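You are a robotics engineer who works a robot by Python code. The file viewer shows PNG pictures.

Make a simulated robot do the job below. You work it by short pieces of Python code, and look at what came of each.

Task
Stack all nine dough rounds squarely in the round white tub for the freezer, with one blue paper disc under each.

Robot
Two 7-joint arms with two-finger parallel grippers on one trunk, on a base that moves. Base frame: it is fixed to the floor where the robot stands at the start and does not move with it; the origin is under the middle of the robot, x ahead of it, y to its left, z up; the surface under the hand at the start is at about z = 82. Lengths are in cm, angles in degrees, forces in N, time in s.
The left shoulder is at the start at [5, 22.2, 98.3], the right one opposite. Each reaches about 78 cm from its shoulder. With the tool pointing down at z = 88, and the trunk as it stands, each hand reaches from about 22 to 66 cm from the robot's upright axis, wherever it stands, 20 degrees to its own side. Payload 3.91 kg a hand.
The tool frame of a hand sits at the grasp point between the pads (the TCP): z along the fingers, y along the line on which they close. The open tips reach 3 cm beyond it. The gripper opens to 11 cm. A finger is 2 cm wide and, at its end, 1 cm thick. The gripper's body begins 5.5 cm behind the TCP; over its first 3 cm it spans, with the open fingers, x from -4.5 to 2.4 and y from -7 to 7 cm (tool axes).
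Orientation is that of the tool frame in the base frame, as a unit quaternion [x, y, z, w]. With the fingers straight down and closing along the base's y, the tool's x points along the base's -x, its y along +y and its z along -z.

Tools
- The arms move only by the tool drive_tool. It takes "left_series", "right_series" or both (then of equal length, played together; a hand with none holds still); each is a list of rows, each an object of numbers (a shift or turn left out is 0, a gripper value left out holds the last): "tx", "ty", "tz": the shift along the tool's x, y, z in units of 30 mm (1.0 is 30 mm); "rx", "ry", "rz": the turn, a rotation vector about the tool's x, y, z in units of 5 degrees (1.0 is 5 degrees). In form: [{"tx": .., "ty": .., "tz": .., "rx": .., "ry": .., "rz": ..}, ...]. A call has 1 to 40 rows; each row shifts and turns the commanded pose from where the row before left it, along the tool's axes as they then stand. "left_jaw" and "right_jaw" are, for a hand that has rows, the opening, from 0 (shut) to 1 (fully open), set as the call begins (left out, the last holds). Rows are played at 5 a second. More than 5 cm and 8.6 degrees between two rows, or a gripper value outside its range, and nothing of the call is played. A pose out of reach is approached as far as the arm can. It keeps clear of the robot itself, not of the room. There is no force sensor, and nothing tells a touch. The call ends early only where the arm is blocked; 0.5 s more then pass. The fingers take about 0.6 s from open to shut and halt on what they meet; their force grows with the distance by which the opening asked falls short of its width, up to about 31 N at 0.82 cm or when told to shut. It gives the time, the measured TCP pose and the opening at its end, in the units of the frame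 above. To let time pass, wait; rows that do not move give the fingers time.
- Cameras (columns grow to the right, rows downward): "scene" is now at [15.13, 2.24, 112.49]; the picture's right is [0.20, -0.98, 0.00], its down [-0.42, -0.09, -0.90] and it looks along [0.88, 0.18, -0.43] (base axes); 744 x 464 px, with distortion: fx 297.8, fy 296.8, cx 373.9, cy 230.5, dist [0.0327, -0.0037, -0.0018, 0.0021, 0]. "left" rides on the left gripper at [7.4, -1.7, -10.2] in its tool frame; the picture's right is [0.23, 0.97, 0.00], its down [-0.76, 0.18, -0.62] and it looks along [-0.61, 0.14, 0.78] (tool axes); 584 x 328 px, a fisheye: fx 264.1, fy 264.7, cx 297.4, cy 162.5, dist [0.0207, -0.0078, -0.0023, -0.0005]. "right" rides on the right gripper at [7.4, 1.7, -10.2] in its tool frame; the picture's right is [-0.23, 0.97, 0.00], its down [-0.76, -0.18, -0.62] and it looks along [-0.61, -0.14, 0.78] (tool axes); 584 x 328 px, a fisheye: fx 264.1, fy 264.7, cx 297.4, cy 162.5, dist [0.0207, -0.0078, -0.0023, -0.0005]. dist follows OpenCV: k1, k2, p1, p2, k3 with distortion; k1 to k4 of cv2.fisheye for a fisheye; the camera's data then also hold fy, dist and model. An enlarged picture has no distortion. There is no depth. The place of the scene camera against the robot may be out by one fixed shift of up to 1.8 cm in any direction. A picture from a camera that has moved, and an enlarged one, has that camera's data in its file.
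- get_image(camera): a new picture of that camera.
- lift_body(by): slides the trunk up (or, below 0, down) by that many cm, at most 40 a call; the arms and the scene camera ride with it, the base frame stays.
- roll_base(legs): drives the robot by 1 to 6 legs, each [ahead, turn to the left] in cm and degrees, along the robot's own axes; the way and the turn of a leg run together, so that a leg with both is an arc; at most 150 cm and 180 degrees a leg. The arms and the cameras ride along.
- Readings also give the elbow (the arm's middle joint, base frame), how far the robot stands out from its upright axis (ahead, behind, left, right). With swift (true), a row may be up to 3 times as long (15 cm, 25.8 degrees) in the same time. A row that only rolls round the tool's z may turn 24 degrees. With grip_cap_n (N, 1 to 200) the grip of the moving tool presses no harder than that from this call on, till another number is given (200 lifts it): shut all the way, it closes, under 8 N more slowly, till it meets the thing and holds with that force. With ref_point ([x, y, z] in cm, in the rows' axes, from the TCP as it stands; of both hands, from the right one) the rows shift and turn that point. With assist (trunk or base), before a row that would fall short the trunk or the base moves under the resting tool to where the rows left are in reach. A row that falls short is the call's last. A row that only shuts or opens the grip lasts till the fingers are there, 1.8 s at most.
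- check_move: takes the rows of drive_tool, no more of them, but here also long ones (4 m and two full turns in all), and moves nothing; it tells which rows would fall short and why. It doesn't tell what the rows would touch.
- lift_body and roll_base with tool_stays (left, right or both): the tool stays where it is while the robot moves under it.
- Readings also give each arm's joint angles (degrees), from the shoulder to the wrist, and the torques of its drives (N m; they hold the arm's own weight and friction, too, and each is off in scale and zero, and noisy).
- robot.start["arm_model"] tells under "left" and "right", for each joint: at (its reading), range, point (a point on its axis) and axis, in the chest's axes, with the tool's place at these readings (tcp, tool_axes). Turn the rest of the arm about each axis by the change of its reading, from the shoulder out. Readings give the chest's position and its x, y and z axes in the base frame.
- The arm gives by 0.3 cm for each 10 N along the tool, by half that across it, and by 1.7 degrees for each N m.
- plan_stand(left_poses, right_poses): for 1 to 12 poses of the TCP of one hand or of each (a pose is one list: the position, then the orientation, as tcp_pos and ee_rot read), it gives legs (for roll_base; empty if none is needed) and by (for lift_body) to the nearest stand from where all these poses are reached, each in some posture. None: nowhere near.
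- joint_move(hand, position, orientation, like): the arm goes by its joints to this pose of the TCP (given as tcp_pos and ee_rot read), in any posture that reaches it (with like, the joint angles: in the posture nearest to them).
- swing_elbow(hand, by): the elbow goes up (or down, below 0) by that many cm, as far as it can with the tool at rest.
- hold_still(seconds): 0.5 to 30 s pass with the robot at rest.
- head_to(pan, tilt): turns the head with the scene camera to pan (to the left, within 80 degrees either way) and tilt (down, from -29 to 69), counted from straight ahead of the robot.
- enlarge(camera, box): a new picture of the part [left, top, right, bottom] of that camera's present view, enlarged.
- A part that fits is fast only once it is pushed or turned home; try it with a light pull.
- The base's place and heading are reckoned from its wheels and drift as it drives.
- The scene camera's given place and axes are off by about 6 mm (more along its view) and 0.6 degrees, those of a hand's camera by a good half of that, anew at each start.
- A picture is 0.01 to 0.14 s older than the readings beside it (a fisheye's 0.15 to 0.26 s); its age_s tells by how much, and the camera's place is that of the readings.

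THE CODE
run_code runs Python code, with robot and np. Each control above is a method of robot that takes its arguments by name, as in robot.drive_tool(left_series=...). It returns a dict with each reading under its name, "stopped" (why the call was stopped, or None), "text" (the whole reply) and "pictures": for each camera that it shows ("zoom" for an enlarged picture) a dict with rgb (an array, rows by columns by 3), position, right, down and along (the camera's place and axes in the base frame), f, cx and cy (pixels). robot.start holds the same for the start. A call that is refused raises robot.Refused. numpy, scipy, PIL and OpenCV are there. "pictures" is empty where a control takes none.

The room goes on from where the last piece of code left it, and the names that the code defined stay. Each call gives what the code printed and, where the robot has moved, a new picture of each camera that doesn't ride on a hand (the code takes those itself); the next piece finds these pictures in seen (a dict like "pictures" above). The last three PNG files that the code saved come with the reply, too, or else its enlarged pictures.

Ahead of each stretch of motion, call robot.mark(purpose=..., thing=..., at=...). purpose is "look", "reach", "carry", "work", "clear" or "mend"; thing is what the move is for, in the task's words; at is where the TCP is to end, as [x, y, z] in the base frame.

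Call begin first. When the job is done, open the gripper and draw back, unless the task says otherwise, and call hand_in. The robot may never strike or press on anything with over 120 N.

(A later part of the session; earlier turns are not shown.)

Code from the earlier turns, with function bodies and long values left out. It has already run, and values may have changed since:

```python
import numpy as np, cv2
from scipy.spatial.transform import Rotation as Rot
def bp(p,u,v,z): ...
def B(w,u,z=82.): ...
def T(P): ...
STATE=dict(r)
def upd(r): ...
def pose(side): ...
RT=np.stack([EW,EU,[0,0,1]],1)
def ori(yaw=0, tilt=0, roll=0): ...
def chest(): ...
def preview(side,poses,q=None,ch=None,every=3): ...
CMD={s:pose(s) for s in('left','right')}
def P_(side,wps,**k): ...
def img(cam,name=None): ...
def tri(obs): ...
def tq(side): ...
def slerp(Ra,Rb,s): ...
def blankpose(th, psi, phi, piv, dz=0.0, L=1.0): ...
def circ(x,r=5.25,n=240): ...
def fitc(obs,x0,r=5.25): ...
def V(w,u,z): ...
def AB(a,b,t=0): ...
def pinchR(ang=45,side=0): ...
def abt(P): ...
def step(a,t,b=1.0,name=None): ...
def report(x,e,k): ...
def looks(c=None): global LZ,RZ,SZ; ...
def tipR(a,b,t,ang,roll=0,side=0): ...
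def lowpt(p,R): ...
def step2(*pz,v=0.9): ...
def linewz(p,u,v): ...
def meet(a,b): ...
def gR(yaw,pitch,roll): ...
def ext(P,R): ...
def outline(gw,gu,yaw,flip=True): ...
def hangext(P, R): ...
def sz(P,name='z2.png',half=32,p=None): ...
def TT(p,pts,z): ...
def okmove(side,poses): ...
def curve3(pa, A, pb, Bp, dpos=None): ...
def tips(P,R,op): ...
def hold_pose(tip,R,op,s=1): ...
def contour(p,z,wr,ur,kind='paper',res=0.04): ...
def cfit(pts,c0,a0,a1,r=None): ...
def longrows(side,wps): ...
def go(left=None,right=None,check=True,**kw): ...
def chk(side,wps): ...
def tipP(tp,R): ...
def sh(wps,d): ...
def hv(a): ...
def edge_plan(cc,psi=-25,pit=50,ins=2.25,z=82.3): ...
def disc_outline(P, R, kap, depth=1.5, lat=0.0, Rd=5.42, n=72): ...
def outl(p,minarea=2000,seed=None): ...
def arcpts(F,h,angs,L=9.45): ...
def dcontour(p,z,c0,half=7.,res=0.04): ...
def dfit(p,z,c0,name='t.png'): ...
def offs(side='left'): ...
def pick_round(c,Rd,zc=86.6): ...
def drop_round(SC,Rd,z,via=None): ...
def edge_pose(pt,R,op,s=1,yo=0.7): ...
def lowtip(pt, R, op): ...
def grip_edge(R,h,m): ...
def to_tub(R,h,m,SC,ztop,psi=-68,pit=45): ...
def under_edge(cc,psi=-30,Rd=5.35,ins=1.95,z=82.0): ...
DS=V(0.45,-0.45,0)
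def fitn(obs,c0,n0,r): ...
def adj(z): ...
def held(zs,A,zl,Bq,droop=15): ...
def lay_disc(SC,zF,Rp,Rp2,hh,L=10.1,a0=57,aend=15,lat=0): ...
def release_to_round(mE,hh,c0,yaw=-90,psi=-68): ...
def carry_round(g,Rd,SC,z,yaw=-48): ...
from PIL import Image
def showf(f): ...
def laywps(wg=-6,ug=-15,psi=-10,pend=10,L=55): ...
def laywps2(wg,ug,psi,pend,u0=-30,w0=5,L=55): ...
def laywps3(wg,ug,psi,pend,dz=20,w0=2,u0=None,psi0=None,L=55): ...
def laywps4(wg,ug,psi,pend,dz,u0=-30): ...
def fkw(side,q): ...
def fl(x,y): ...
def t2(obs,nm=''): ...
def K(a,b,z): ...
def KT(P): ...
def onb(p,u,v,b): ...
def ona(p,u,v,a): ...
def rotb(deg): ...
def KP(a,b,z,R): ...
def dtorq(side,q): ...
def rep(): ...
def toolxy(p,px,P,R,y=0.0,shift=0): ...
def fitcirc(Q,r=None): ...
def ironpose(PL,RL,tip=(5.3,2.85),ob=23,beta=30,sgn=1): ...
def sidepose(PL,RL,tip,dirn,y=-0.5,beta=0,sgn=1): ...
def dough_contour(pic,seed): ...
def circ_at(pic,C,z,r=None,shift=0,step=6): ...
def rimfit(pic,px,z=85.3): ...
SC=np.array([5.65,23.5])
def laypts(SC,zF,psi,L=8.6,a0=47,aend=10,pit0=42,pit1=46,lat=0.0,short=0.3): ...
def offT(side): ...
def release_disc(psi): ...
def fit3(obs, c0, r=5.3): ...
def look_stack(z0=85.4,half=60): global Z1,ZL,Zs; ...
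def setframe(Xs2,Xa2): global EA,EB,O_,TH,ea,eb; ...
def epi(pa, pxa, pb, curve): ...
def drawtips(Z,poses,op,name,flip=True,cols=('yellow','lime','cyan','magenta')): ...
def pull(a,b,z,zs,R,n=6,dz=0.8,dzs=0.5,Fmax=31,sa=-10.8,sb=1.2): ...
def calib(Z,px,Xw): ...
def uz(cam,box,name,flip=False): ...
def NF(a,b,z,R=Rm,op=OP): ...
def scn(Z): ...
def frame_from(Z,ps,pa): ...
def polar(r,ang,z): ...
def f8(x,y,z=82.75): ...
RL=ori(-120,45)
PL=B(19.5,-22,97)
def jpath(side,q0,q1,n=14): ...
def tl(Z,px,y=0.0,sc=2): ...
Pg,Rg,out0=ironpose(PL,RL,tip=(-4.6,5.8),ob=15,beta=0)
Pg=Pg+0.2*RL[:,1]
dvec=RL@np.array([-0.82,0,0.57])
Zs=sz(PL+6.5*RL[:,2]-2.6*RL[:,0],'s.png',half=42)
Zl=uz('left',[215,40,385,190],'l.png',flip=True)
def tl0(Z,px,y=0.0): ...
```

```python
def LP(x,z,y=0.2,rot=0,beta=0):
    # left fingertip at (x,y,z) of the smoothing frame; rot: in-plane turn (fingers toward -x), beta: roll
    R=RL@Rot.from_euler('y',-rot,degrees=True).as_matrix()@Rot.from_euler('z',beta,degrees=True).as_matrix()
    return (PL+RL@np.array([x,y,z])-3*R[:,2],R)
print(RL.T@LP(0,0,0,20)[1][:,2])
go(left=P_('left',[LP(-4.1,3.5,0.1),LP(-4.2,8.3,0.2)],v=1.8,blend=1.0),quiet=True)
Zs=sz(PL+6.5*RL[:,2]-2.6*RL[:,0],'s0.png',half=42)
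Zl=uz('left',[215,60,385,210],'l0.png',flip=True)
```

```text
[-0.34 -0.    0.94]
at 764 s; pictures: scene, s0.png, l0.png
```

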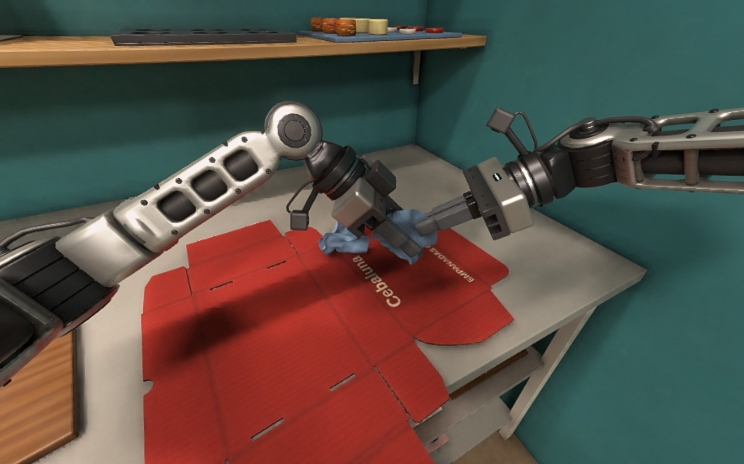

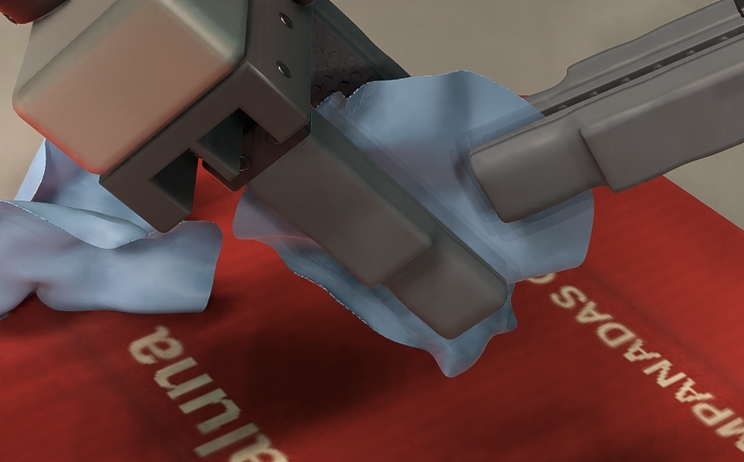

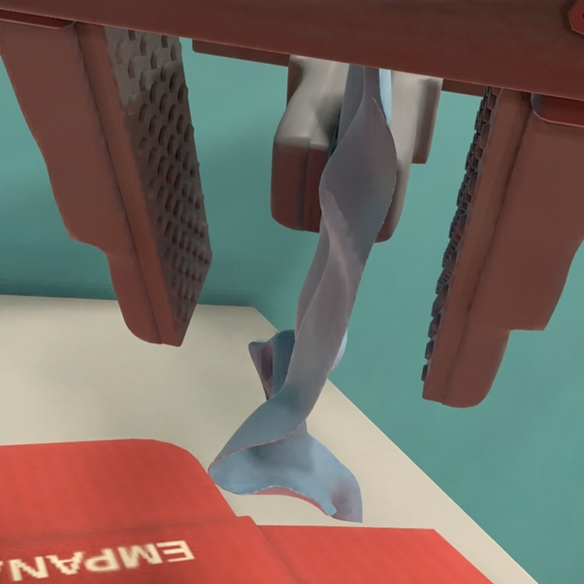

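```python
go(left=[CMD['left']],lj=0,cap=3,quiet=True); print(STATE['left_width'],STATE['right_width'])
T0l=tq('left').copy(); T0r=tq('right').copy()
Zs=sz(PL+6.5*RL[:,2]-2.6*RL[:,0],'s0.png',half=42)
go(left=P_('left',[LP(-1.2,9.4,0.2)],v=0.5),quiet=True); rep()
Zs=sz(PL+6.5*RL[:,2]-1.6*RL[:,0],'s1.png',half=42)
Zl=uz('left',[215,60,385,210],'l0.png',flip=True)
```

```text
0.17 0.17
L tip [-18.39   5.46  91.68] off [-0.06 -0.24  0.46] w 0.18 F [-0.7 -5.5  6.9] | R off [ 0.11  0.34 -0.26] F [ 0.6  1.8 -6.1]
at 770 s; pictures: scene, s0.png, s1.png, l0.png
```

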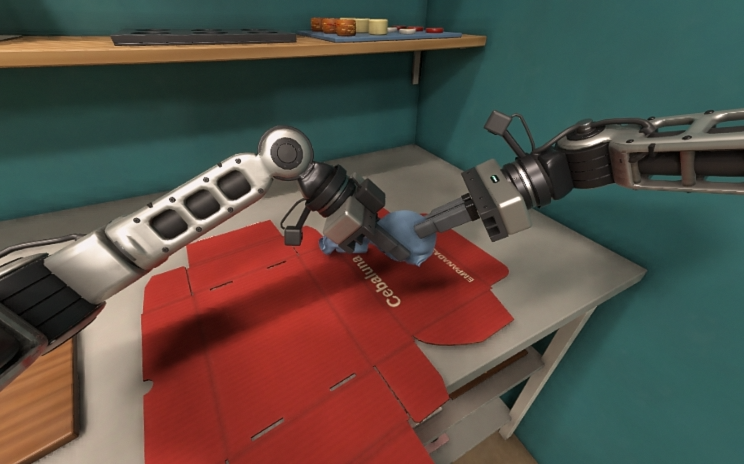

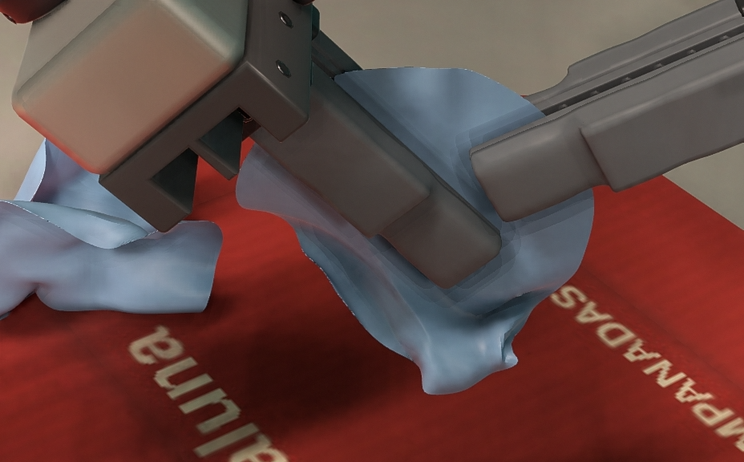

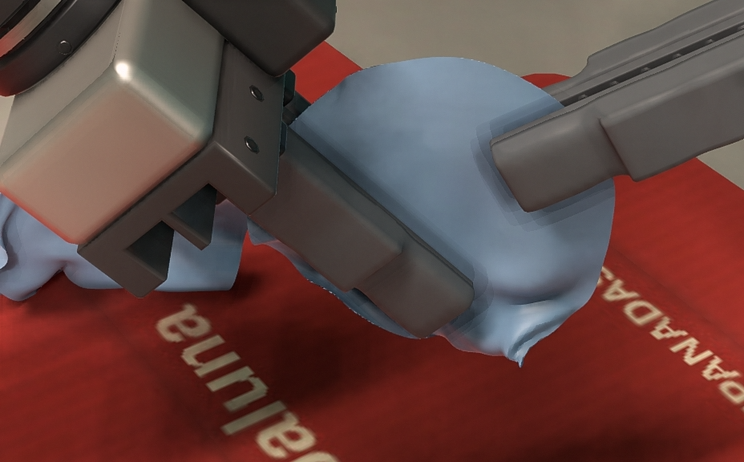

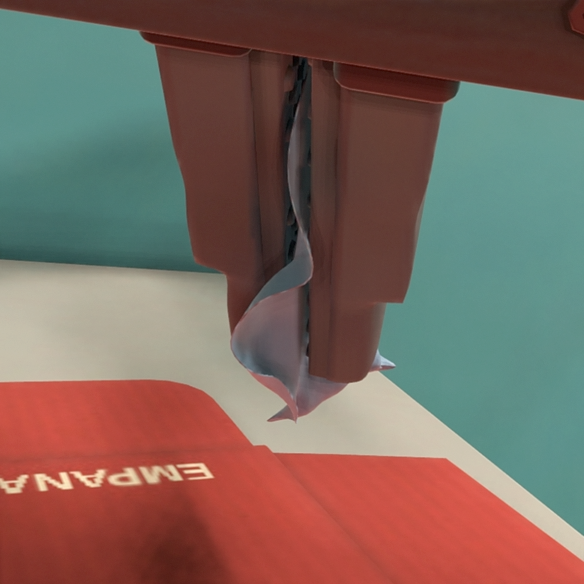

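```python
go(left=P_('left',[LP(0.2,10.0,-0.2,0,-22),LP(4.8,11.2,-0.2,0,-22)],v=0.6,va=5,blend=0.3),quiet=True); rep()
Zs=sz(PL+6.5*RL[:,2]-2.2*RL[:,0],'s1.png',half=42)
p=img('left'); Image.fromarray(p['rgb'][::-1,::-1]).resize((1168,656)).save('l.png')
Zr=uz('right',[225,45,375,190],'r.png')
```

```text
L tip [-17.11   2.62  85.64] off [-0.05 -0.14 -0.05] w 0.06 F [ 1.  -5.1 -0.6] | R off [0.19 0.22 0.06] F [ 0.2 -0.1  0. ]
at 773 s; pictures: scene, s1.png, l.png, r.png
```

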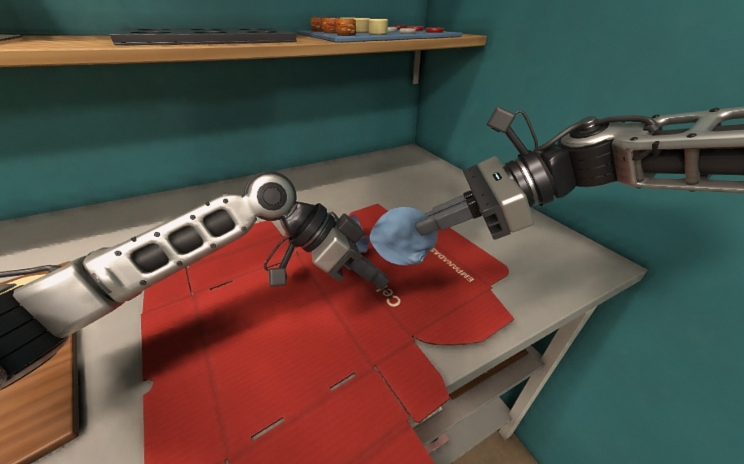

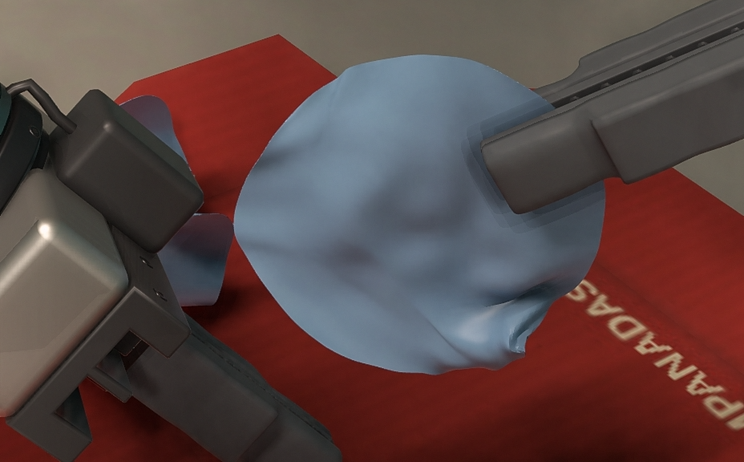

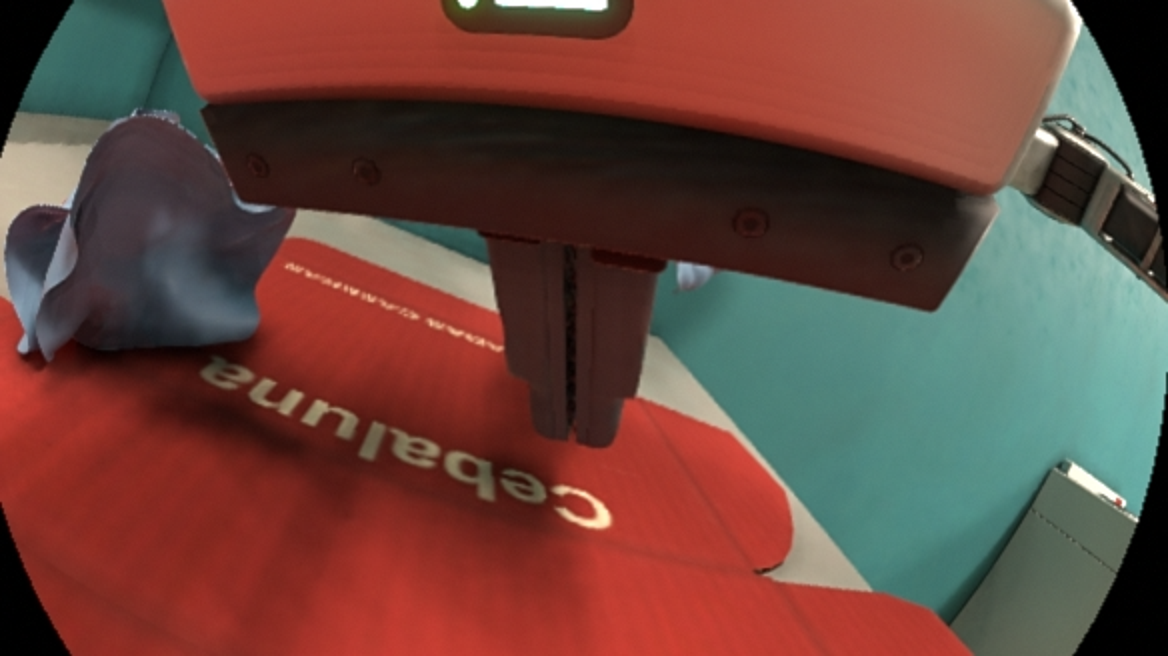

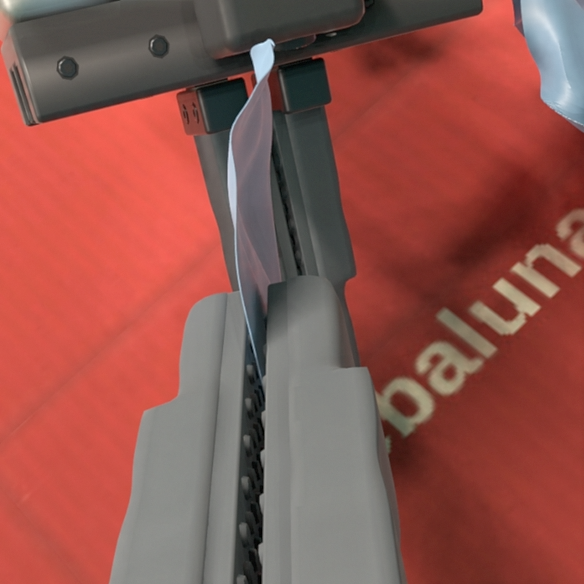

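```python
Q=tl0(Zs,[(420,55),(345,72),(290,110),(250,165),(234,230),(265,292),(320,345),(400,373),(580,285),(603,220),(540,97),(480,65)],0.1)
c,res=fitcirc(Q); print(c,res)
print(tl0(Zs,[(520,348),(490,305),(550,285),(450,335),(495,369)],-0.3))
cx,cz=c[0],c[1]
```

```text
[-3.26  7.04  5.05] [ 0.22  0.14 -0.05 -0.16 -0.06 -0.22  0.05  0.37 -0.11 -0.18 -0.1   0.1 ]
[[-2.56 12.01]
 [-2.97 10.23]
 [-4.61 10.81]
 [-1.46 10.31]
 [-1.55 12.14]]
at 773 s; pictures: none, as the robot has not moved
```

```python
go(left=P_('left',[LP(5.0,8.5,0,0,-10),LP(1.5,3.2,0,0,0),LP(-3.2,3.8,0.0)],v=2.0,blend=1.2),lj=3.6,quiet=True)
Zs=sz(PL+6.5*RL[:,2]-2.6*RL[:,0],'s0.png',half=42)
Zl=uz('left',[215,40,385,190],'l0.png',flip=True)
```

```text
at 775 s; pictures: scene, s0.png, l0.png
```

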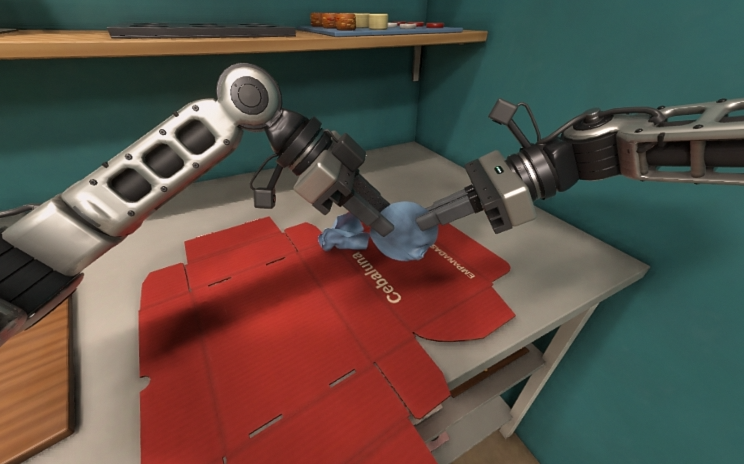

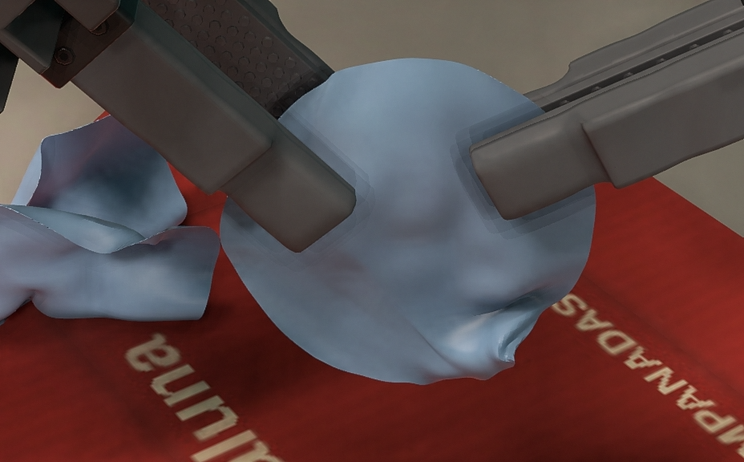

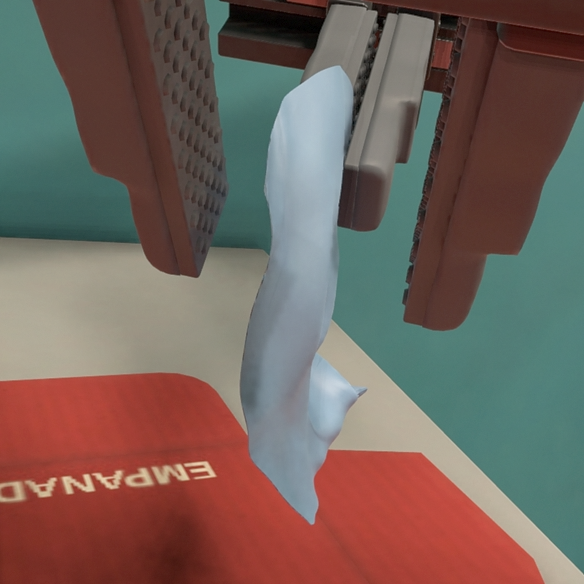

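```python
go(left=[CMD['left']],lj=0,cap=200,quiet=True); print(STATE['left_width'])
Pi,Ri,out0=ironpose(PL,RL,tip=(-0.3,7.9),ob=15,beta=0); Pi=Pi+0.0*RL[:,1]
go(right=[CMD['right']]+P_('right',[(Pi,Ri)],v=1.5),rj=3.6,quiet=True)
Zs=sz(PL+6.5*RL[:,2]-2.6*RL[:,0],'s0.png',half=42)
go(right=[CMD['right']],rj=0,cap=3,quiet=True); print(STATE['left_width'],STATE['right_width'])
Zs=sz(PL+6.5*RL[:,2]-2.6*RL[:,0],'s1.png',half=42)
Zl=uz('left',[215,40,385,190],'l0.png',flip=True)
```

```text
0.17
0.17 0.15
at 780 s; pictures: scene, s0.png, s1.png, l0.png
```

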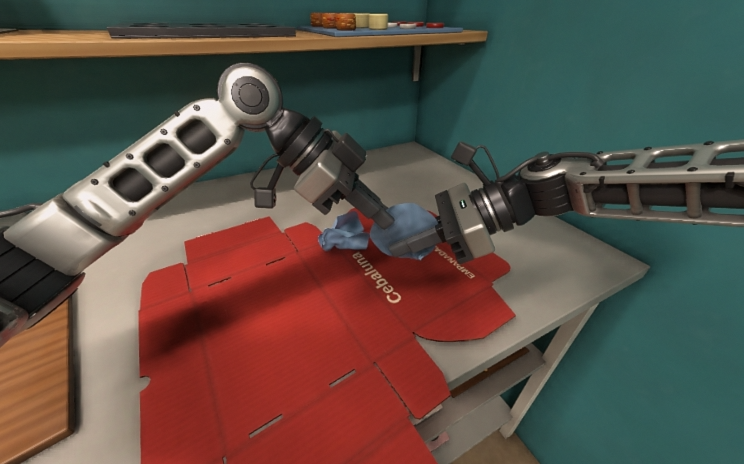

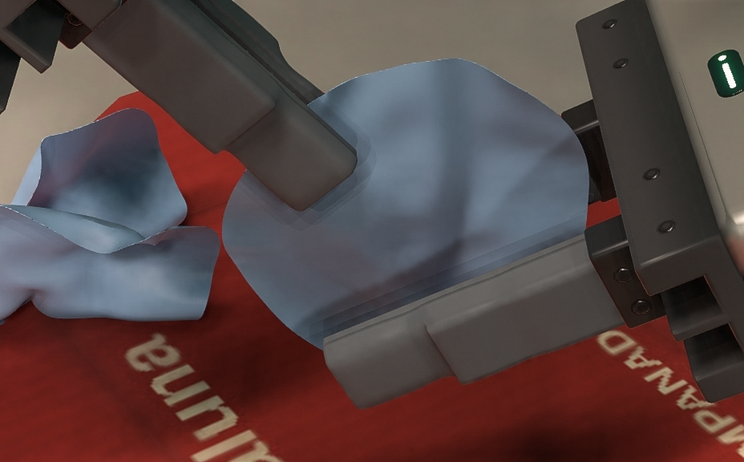

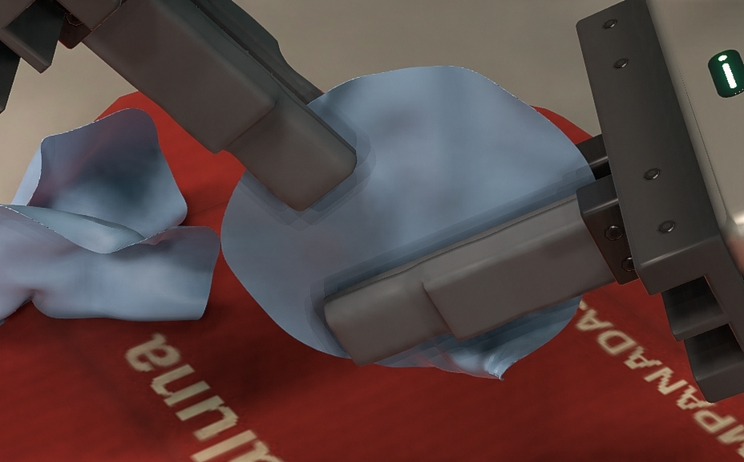

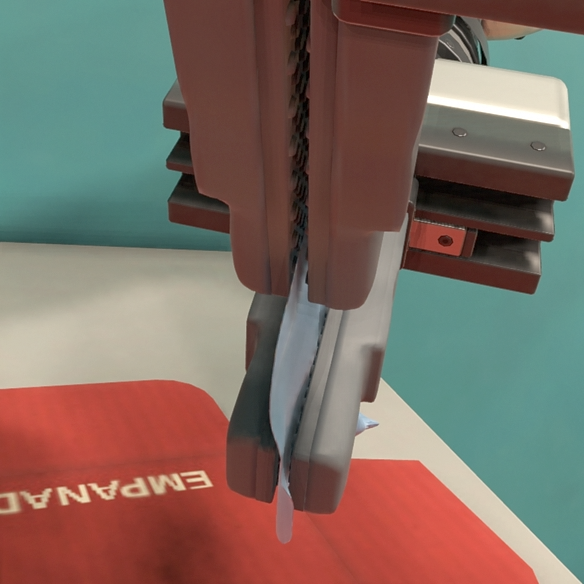

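```python
T0l=tq('left').copy(); T0r=tq('right').copy()
a1=ironpose(PL,RL,tip=(-0.2,8.7),ob=15,beta=18,sgn=-1)[:2]; a2=ironpose(PL,RL,tip=(0.2,13.4),ob=15,beta=18,sgn=-1)[:2]
go(right=P_('right',[a1,a2],v=0.6,va=5,blend=0.3),quiet=True); rep(); print(STATE['right_width'])
Zs=sz(PL+7*RL[:,2]-2.8*RL[:,0],'s1.png',half=42)
Zl=uz('left',[215,40,385,190],'l0.png',flip=True)
p=img('right'); Image.fromarray(p['rgb']).resize((1168,656)).save('r.png')
```

```text
L tip [-17.07   3.07  96.39] off [ 0.05 -0.13 -0.19] w 0.17 F [0.2 0.8 0.3] | R off [ 0.12  0.08 -0.  ] F [ 0.4 -1.2 -0.8]
0.01
at 783 s; pictures: scene, s1.png, l0.png, r.png
```

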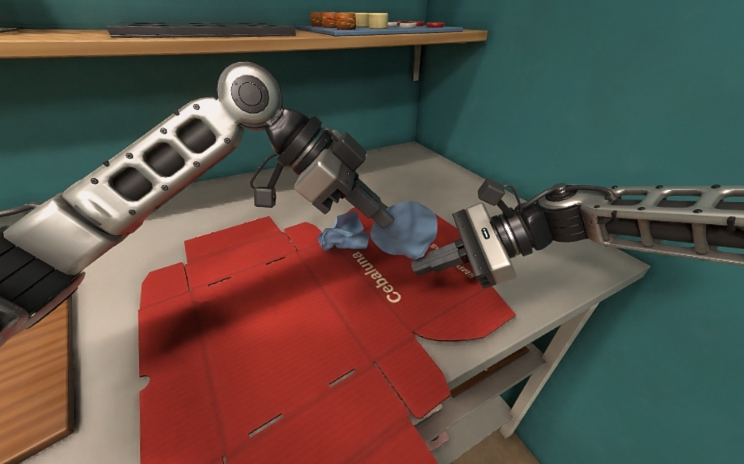

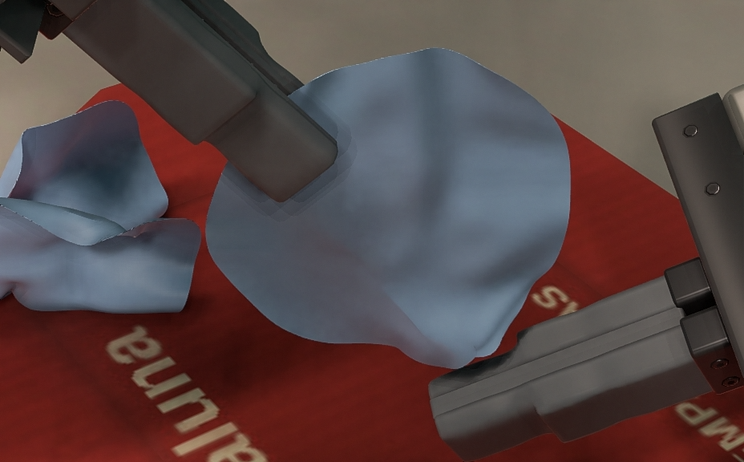

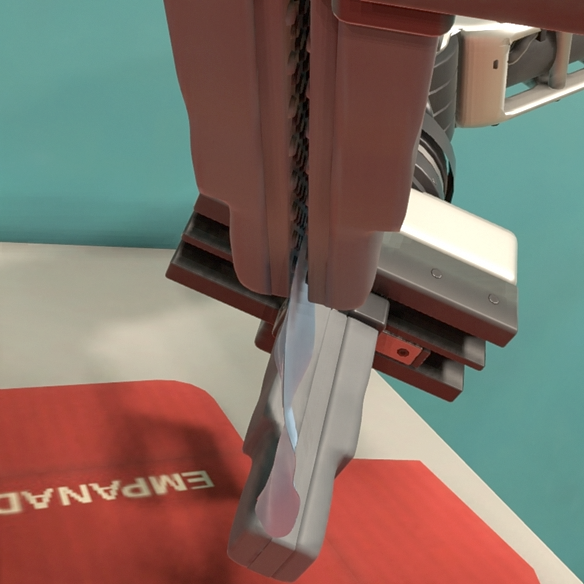

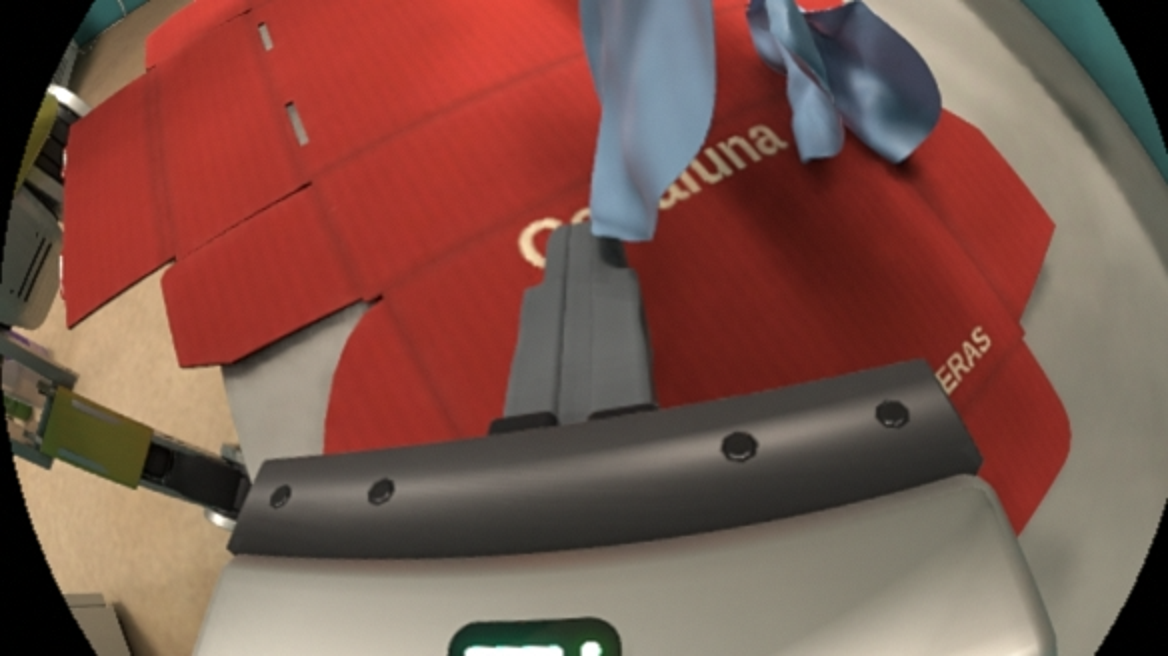

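```python
robot.mark(purpose='clear',thing='blue paper disc',at=B(6,-39,99).tolist())
Rr0=ironpose(PL,RL,tip=(0,0),ob=15,beta=0)[1]
go(right=P_('right',[(CMD['right'][0]+1.0*RL[:,2]-4*Rr0[:,2],CMD['right'][1]),(B(6,-39,99),Rr0)],v=3.0,blend=1.5),rj=6,cap=200,quiet=True)
robot.mark(purpose='carry',thing='blue paper disc',at=B(5.6,26,92).tolist())
r=upd(robot.roll_base(legs=[[-17,0]])); print(r['stopped'],STATE['robot x, y, heading'])
r=upd(robot.head_to(pan=55,tilt=42))
for s in CMD: CMD[s]=pose(s)
print(T(pose('left')[0]),STATE['left_joint angles'],chest()[0])
look_stack()
```

```text
None [1.53, 11.28, -27.2]
[  5.29 -13.62  98.55] [65.3, 39.7, -46.5, 98.0, 96.0, -79.2, -29.4] [  1.55  11.03 107.62]
at 788 s; pictures: scene, z0.png, z1.png
```

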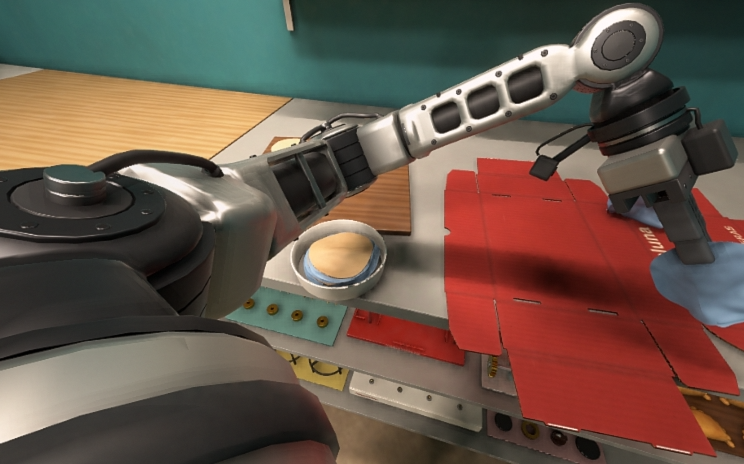

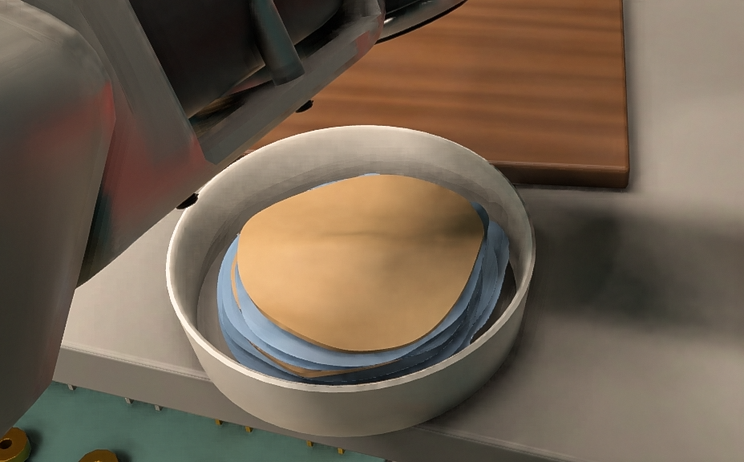

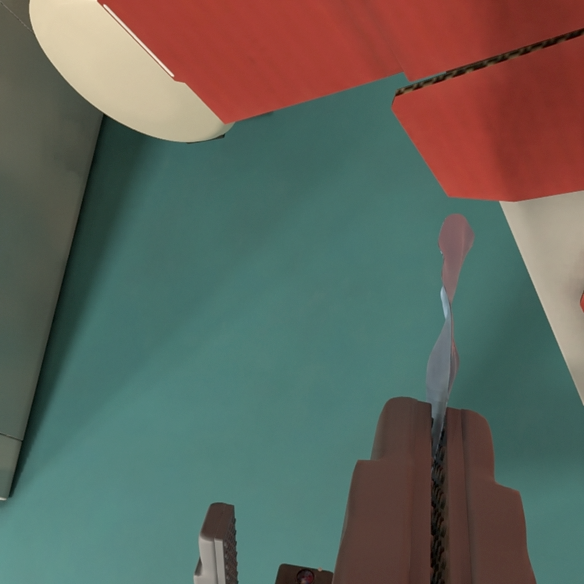

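```python
rimpx=[(167,270),(185,207),(250,153),(360,126),(460,146),(520,200),(535,255),(505,330),(430,378),(340,391),(240,370),(185,322)]
Q=np.array([T(bp(Zs,u,v,85.3))[:2] for u,v in rimpx]); print(fitcirc(Q))
top=[(238,255),(250,218),(320,187),(385,175),(460,195),(484,228),(468,280),(430,333),(360,351),(290,333),(250,298)]
for z in (84.7,85.0): print(fitcirc(np.array([T(bp(Zs,u,v,z))[:2] for u,v in top])))
psi=-80; print(SC)
lp=laypts(SC,85.2,psi,L=8.5)
pre=tipP(lp[0][0]+np.array([0,0,5.5]),lp[0][1]); print(T(pre[0]))
R0=CMD['left'][1]
pl=P_('left',[(B(7,8,100.5),slerp(R0,pre[1],0.55)),pre],v=3.5,blend=3); preview('left',pl); print(len(pl),chk('left',pl))
```

```text
(array([ 5.27, 23.6 ,  7.45]), array([-0.02,  0.13,  0.08,  0.  , -0.05, -0.14, -0.04,  0.18,  0.14, -0.07, -0.09, -0.12]))
(array([ 5.35, 23.27,  4.99]), array([ 0.11,  0.38, -0.42, -0.15,  0.29,  0.22, -0.4 ,  0.12,  0.09, -0.14, -0.1 ]))
(array([ 5.09, 23.15,  4.94]), array([ 0.11,  0.37, -0.41, -0.15,  0.29,  0.22, -0.4 ,  0.12,  0.08, -0.14, -0.1 ]))
[ 5.65 23.5 ]
[ 5.19 26.14 98.92]
0 [  5.4 -12.5  98.7] [ 65.  42. -46. 100.  96. -79. -31.] 0.0 elbow [ 9. 25. 99.]
3 [ 6.2 -2.4 99.6] [ 58.  62. -38. 117. 101. -78. -45.] 0.0 elbow [  7.  35. 101.]
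6 [  6.9   8.  100.4] [ 51.  96. -38. 128. 118. -60. -76.] 0.0 elbow [ -1.  47. 110.]
9 [ 6.  18.4 99.6] [  70.  125.  -65.  134.  133.  -53. -119.] 0.0 elbow [-14.  53. 114.]
12 [ 5.2 26.1 98.9] [  84.  140.  -79.  131.  137.  -62. -147.] 0.0 elbow [-23.  54. 110.]
13 every row is in reach
at 788 s; pictures: scene
```

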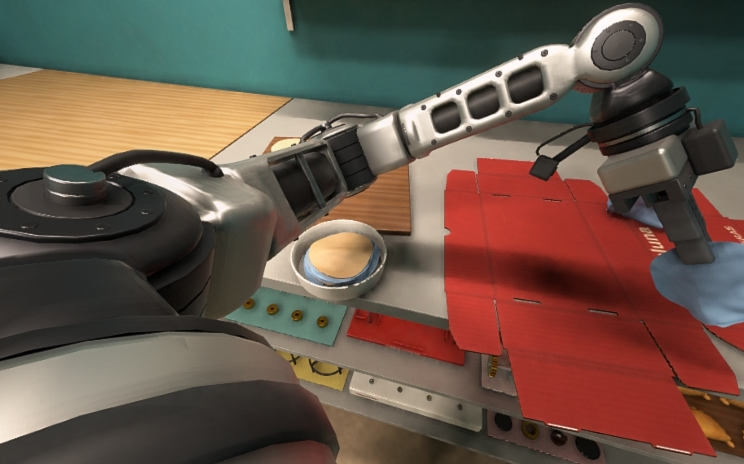

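```python
SC=np.array([5.3,23.45])
lp=laypts(SC,85.2,psi,L=8.5); pre=tipP(lp[0][0]+np.array([0,0,5.5]),lp[0][1])
robot.mark(purpose='carry',thing='blue paper disc',at=tipP(*lp[-1])[0].tolist())
go(left=P_('left',[(B(7,8,100.5),slerp(R0,pre[1],0.55)),pre],v=3.5,blend=3),quiet=True); print(STATE['left_joint angles'],offT('left'))
Z1=sz(B(5.5,21.4,89),'z0.png',half=75)
ZL=uz('left',[190,0,400,190],'z1.png')
```

```text
[86.4, 140.0, -79.8, 132.2, 135.0, -62.8, -145.2] [-0.27 -0.12  0.14]
at 791 s; pictures: scene, z0.png, z1.png
```

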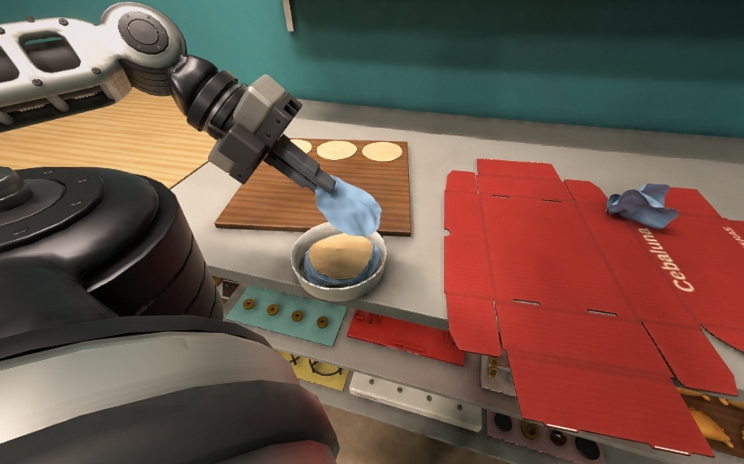

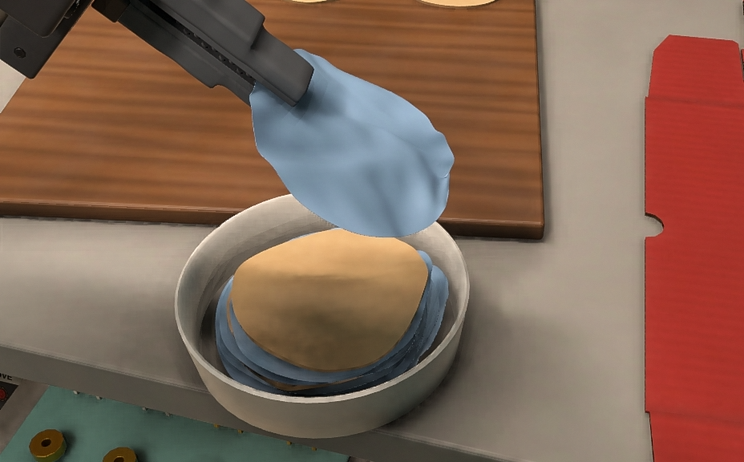

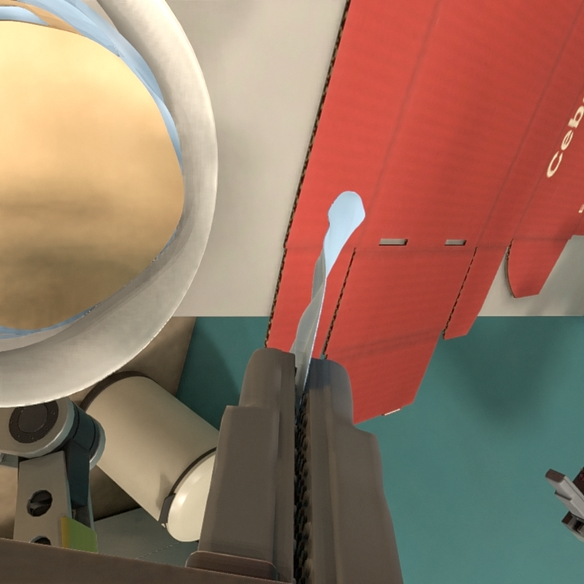

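```python
Zs=dict(Z1); Zs['position']=np.array(Z1['position'])+DS
Pm,Rm_=pose('left')
print(toolxy(Zs,[(295,105),(312,68)],Pm,Rm_,1.1).round(2))
Q=toolxy(Zs,[(251,110),(262,150),(300,198),(345,228),(395,237),(440,218),(453,160),(430,118),(380,86),(330,63)],Pm,Rm_,0.1)[:,[0,2]]
print(fitcirc(Q))
```

```text
[[-2.22  1.1   2.69]
 [ 0.7   1.1   2.88]]
(array([-0.2 ,  6.55,  5.45]), array([ 0.32,  0.53,  0.31, -0.13, -0.75, -0.58,  0.87,  0.97, -0.58, -0.96]))
at 791 s; pictures: none, as the robot has not moved
```

```python
lp=laypts(SC,85.2,psi,L=8.5,a0=42)
o_=offT('left')
go(left=P_('left',[tipP(x[0]-o_,x[1]) for x in lp],v=1.5,blend=0.8),quiet=True); print(T(pose('left')[0]+3*pose('left')[1][:,2]),lp[-1][0])
look_stack()
```

```text
[ 5.09 26.28 86.71] [ 4.83 26.13 86.62]
at 794 s; pictures: scene, z0.png, z1.png
```

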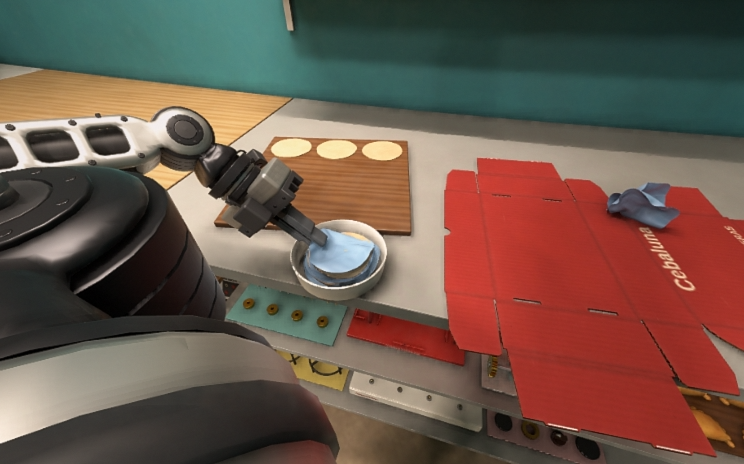

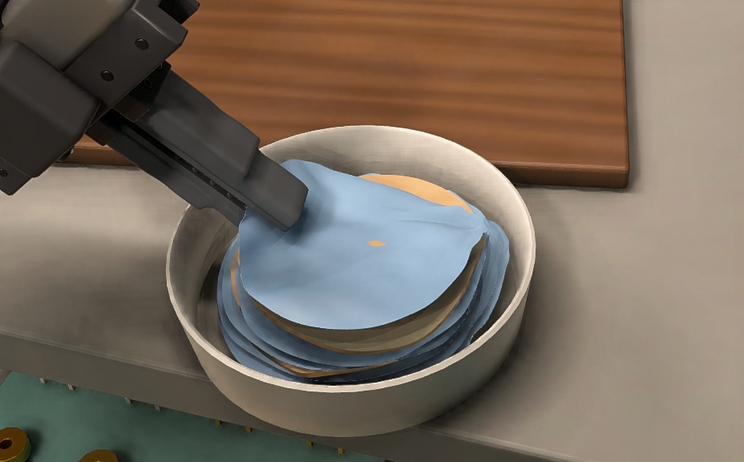

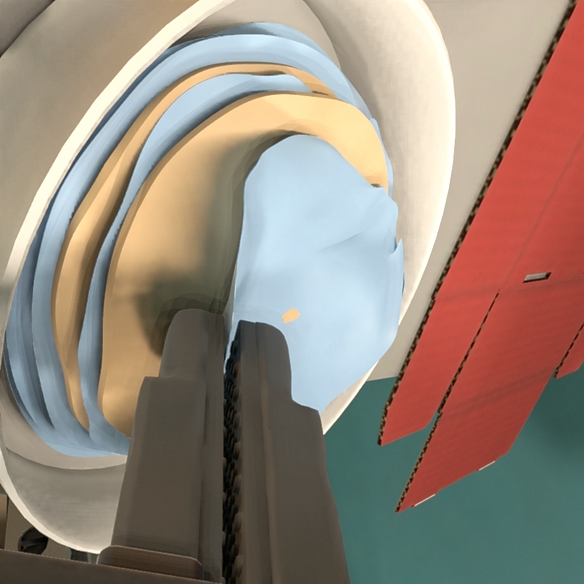

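```python
sp=[(240,262),(262,303),(305,325),(355,328),(415,310),(455,280),(482,235),(470,212),(410,192),(350,174),(292,159)]
for z in (85.0,85.5,86.0): print(z,fitcirc(np.array([T(bp(Zs,u,v,z))[:2] for u,v in sp[:9]])))
lpx=[(248,175),(268,146),(302,135),(345,160),(385,190),(402,250),(397,320),(370,375)]
for p_ in lpx:
    X,e=epi(ZL,p_,Zs,[(262,165)]+sp[::-1]); print(p_,T(X).round(2),e)
print('round',[T(bp(ZL,u,v,84.8))[:2].round(1) for u,v in [(104,330),(130,190),(200,115),(290,91),(360,108),(385,160)]])
```

```text
85.0 (array([ 5.45, 23.47,  4.54]), array([ 0.24,  0.11, -0.03, -0.2 , -0.29, -0.11,  0.58,  0.45, -0.75]))
85.5 (array([ 5.  , 23.27,  4.47]), array([ 0.24,  0.11, -0.03, -0.19, -0.29, -0.11,  0.57,  0.44, -0.74]))
86.0 (array([ 4.55, 23.07,  4.4 ]), array([ 0.23,  0.11, -0.03, -0.19, -0.29, -0.11,  0.56,  0.44, -0.73]))
(248, 175) [ 7.6  20.68 80.78] 0.4
(268, 146) [ 8.5  20.24 80.77] 0.6
(302, 135) [ 9.47 24.32 84.88] 1.0
(345, 160) [ 8.98 19.35 82.84] 0.3
(385, 190) [ 8.81 20.04 84.82] 0.3
(402, 250) [ 7.54 19.08 85.55] 0.1
(397, 320) [ 6.5  21.71 87.6 ] 1.0
(370, 375) [ 5.79 24.1  88.72] 0.7
round [array([ 4.9, 28.1]), array([ 7.7, 28.5]), array([ 9.3, 27.3]), array([10.1, 25.1]), array([10.3, 22.6]), array([ 9.5, 20.6])]
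at 794 s; pictures: none, as the robot has not moved
```

```python
P,R=CMD['left']
go(left=P_('left',[(P+V(0.7,0.1,0.1),R)],v=0.5),quiet=True)
release_disc(psi)
look_stack()
```

```text
at 797 s; pictures: scene, z0.png, z1.png
```

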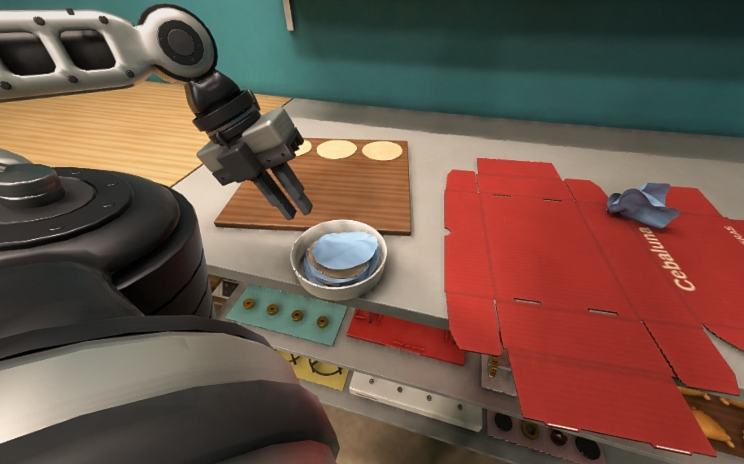

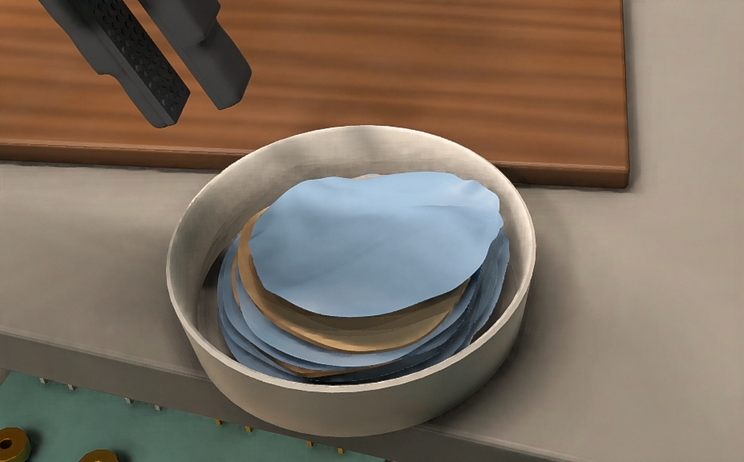

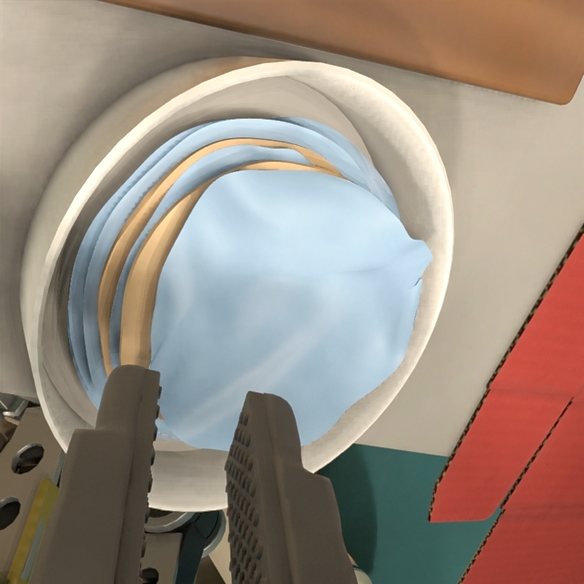

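```python
sp=[(249,245),(258,280),(295,308),(350,317),(410,305),(465,280),(490,245),(503,222),(497,195),(470,180),(425,171),(380,176),(340,177),(305,180),(275,203),(249,245)]
lpx=[(152,340),(160,275),(185,215),(215,176),(260,170),(330,174),(375,200),(410,237),(430,250),(418,300),(400,365),(350,408),(305,445),(200,449),(165,425)]
pts3=[]
for p_ in lpx:
    best=None
    C=np.array(sp,float)
    for i in range(len(C)-1):
        for s in np.linspace(0,1,21):
            q=C[i]*(1-s)+C[i+1]*s; X,e=tri([(ZL,*p_),(Zs,*q)]); e=np.abs(np.array(e)).sum(); z=T(X)[2]
            if 84.3<z<87.5 and (best is None or e<best[0]): best=(e,T(X))
    print(p_,best[1].round(2),round(best[0],1)); 
    if best[0]<8: pts3.append(best[1])
print(fitcirc(np.array(pts3)[:,:2]))
```

```text
(152, 340) [ 4.39 27.45 85.67] 0.1
(160, 275) [ 6.14 27.68 85.16] 0.9
(185, 215) [ 7.85 27.46 84.93] 0.2
(215, 176) [ 9.01 26.91 84.74] 0.3
(260, 170) [ 9.57 25.63 84.7 ] 0.7
(330, 174) [10.19 23.43 84.82] 0.6
(375, 200) [10.09 21.93 85.42] 0.1
(410, 237) [ 9.57 20.35 85.88] 0.2
(430, 250) [ 9.42 18.99 85.6 ] 0.1
(418, 300) [ 8.16 20.02 87.23] 0.3
(400, 365) [ 5.68 18.   86.18] 0.1
(350, 408) [ 3.59 18.85 85.93] 1.2
(305, 445) [ 1.92 20.2  86.17] 1.4
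(200, 449) [ 0.99 24.32 85.88] 1.3
(165, 425) [ 2.01 26.33 86.38] 0.1
(array([ 5.62, 23.06,  4.77]), array([-0.21, -0.12,  0.15,  0.35, -0.07, -0.19, -0.16,  0.02,  0.8 , -0.81,  0.29, -0.09, -0.09,  0.03,  0.1 ]))
at 797 s; pictures: none, as the robot has not moved
```

```python
Rd=ori(-70,0)
p=img('scene'); ps=dict(p); ps['position']=np.array(p['position'])+DS
for uv in [(383,151),(337,149.5),(291,147.5)]: print(T(bp(ps,*uv,83.5)).round(1))
c0=T(bp(ps,383,151,83.5))[:2]
hd=np.radians(STATE['robot x, y, heading'][2]); fw=RT.T@np.array([np.cos(hd),np.sin(hd),0]); print(fw)
tgt=B(*(c0-17*fw[:2]),90.5)
R0=CMD['left'][1]
pl=P_('left',[(B(12,30,96.5),slerp(R0,Rd,0.35)),(tgt,Rd)],v=3.5,blend=3); preview('left',pl); print(chk('left',pl))
```

```text
[42.5 25.6 83.5]
[40.3 37.  83.5]
[38.2 48.7 83.5]
[ 0.77 -0.64  0.  ]
0 [ 5.6 30.1 94.5] [  77.  135.  -75.  131.  117.  -70. -133.] 0.0 elbow [-20.  54. 113.]
3 [ 9.5 30.  95.7] [  70.  128.  -67.  126.  114.  -70. -109.] 0.0 elbow [-16.  53. 114.]
6 [14.1 30.8 95.8] [ 62. 121. -61. 117. 109. -73. -87.] 0.0 elbow [-12.  52. 115.]
9 [19.7 32.9 93.8] [ 55. 111. -57. 103. 104. -77. -70.] 0.0 elbow [ -7.  50. 114.]
12 [25.4 34.9 91.9] [ 52.  98. -52.  85.  96. -86. -56.] 0.0 elbow [ -2.  48. 110.]
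15 [29.5 36.5 90.5] [ 55.  86. -48.  67.  85. -96. -50.] 0.0 elbow [  2.  44. 107.]
every row is in reach
at 797 s; pictures: scene
```

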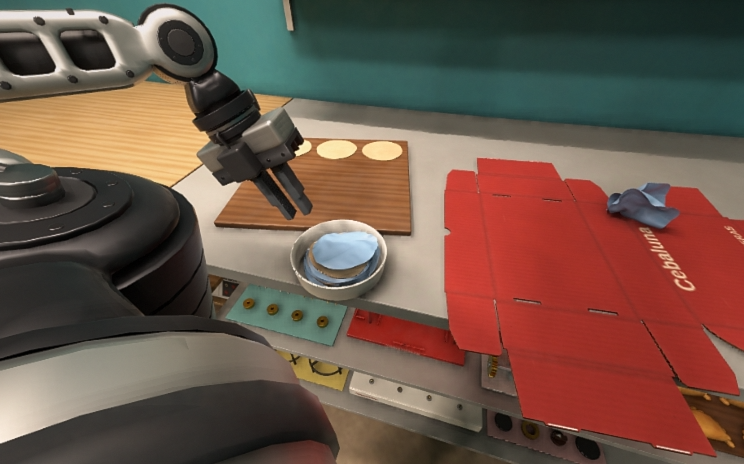

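```python
robot.mark(purpose='reach',thing='dough round',at=B(*c0,86.2).tolist())
go(left=pl,lj=7,cap=200,quiet=True)
r=upd(robot.roll_base(legs=[[17,0]])); print(r['stopped'],STATE['robot x, y, heading'])
for s in CMD: CMD[s]=pose(s)
print(T(pose('left')[0]),STATE['left_joint angles'],STATE['left_width'])
c,e=dfit(img('left'),83.5,c0); print(c,e)
```

```text
None [16.45, 3.02, -27.6]
[42.39 25.22 90.75] [49.7, 86.0, -41.6, 67.9, 84.4, -96.6, -49.3] 6.98
[42.41 26.35] 0.24
at 802 s; pictures: scene, t.png
```

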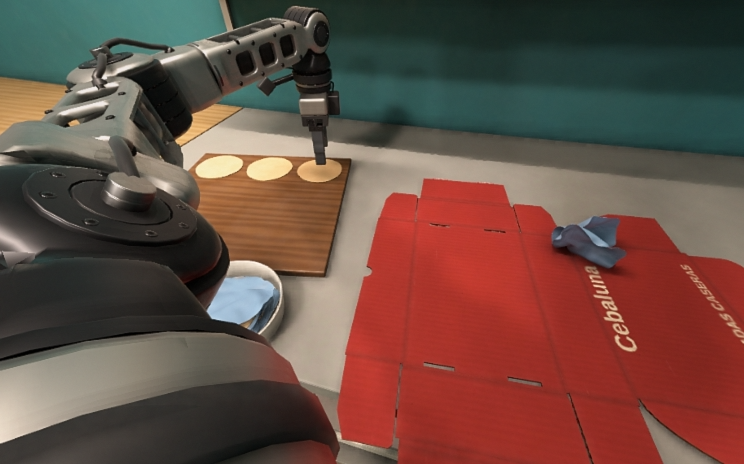

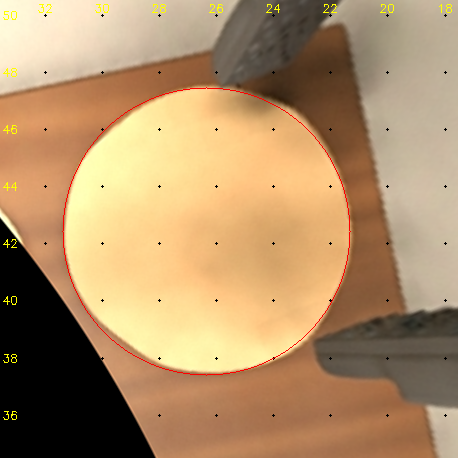

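```python
g=pick_round(c,Rd)
Z=uz('left',[170,20,430,230],'z4.png')
```

```text
pressed [42.24 26.21 86.59]
5.65
2.08 [42.46 26.2  86.6 ]
at 806 s; pictures: scene, z3.png, z4.png
```

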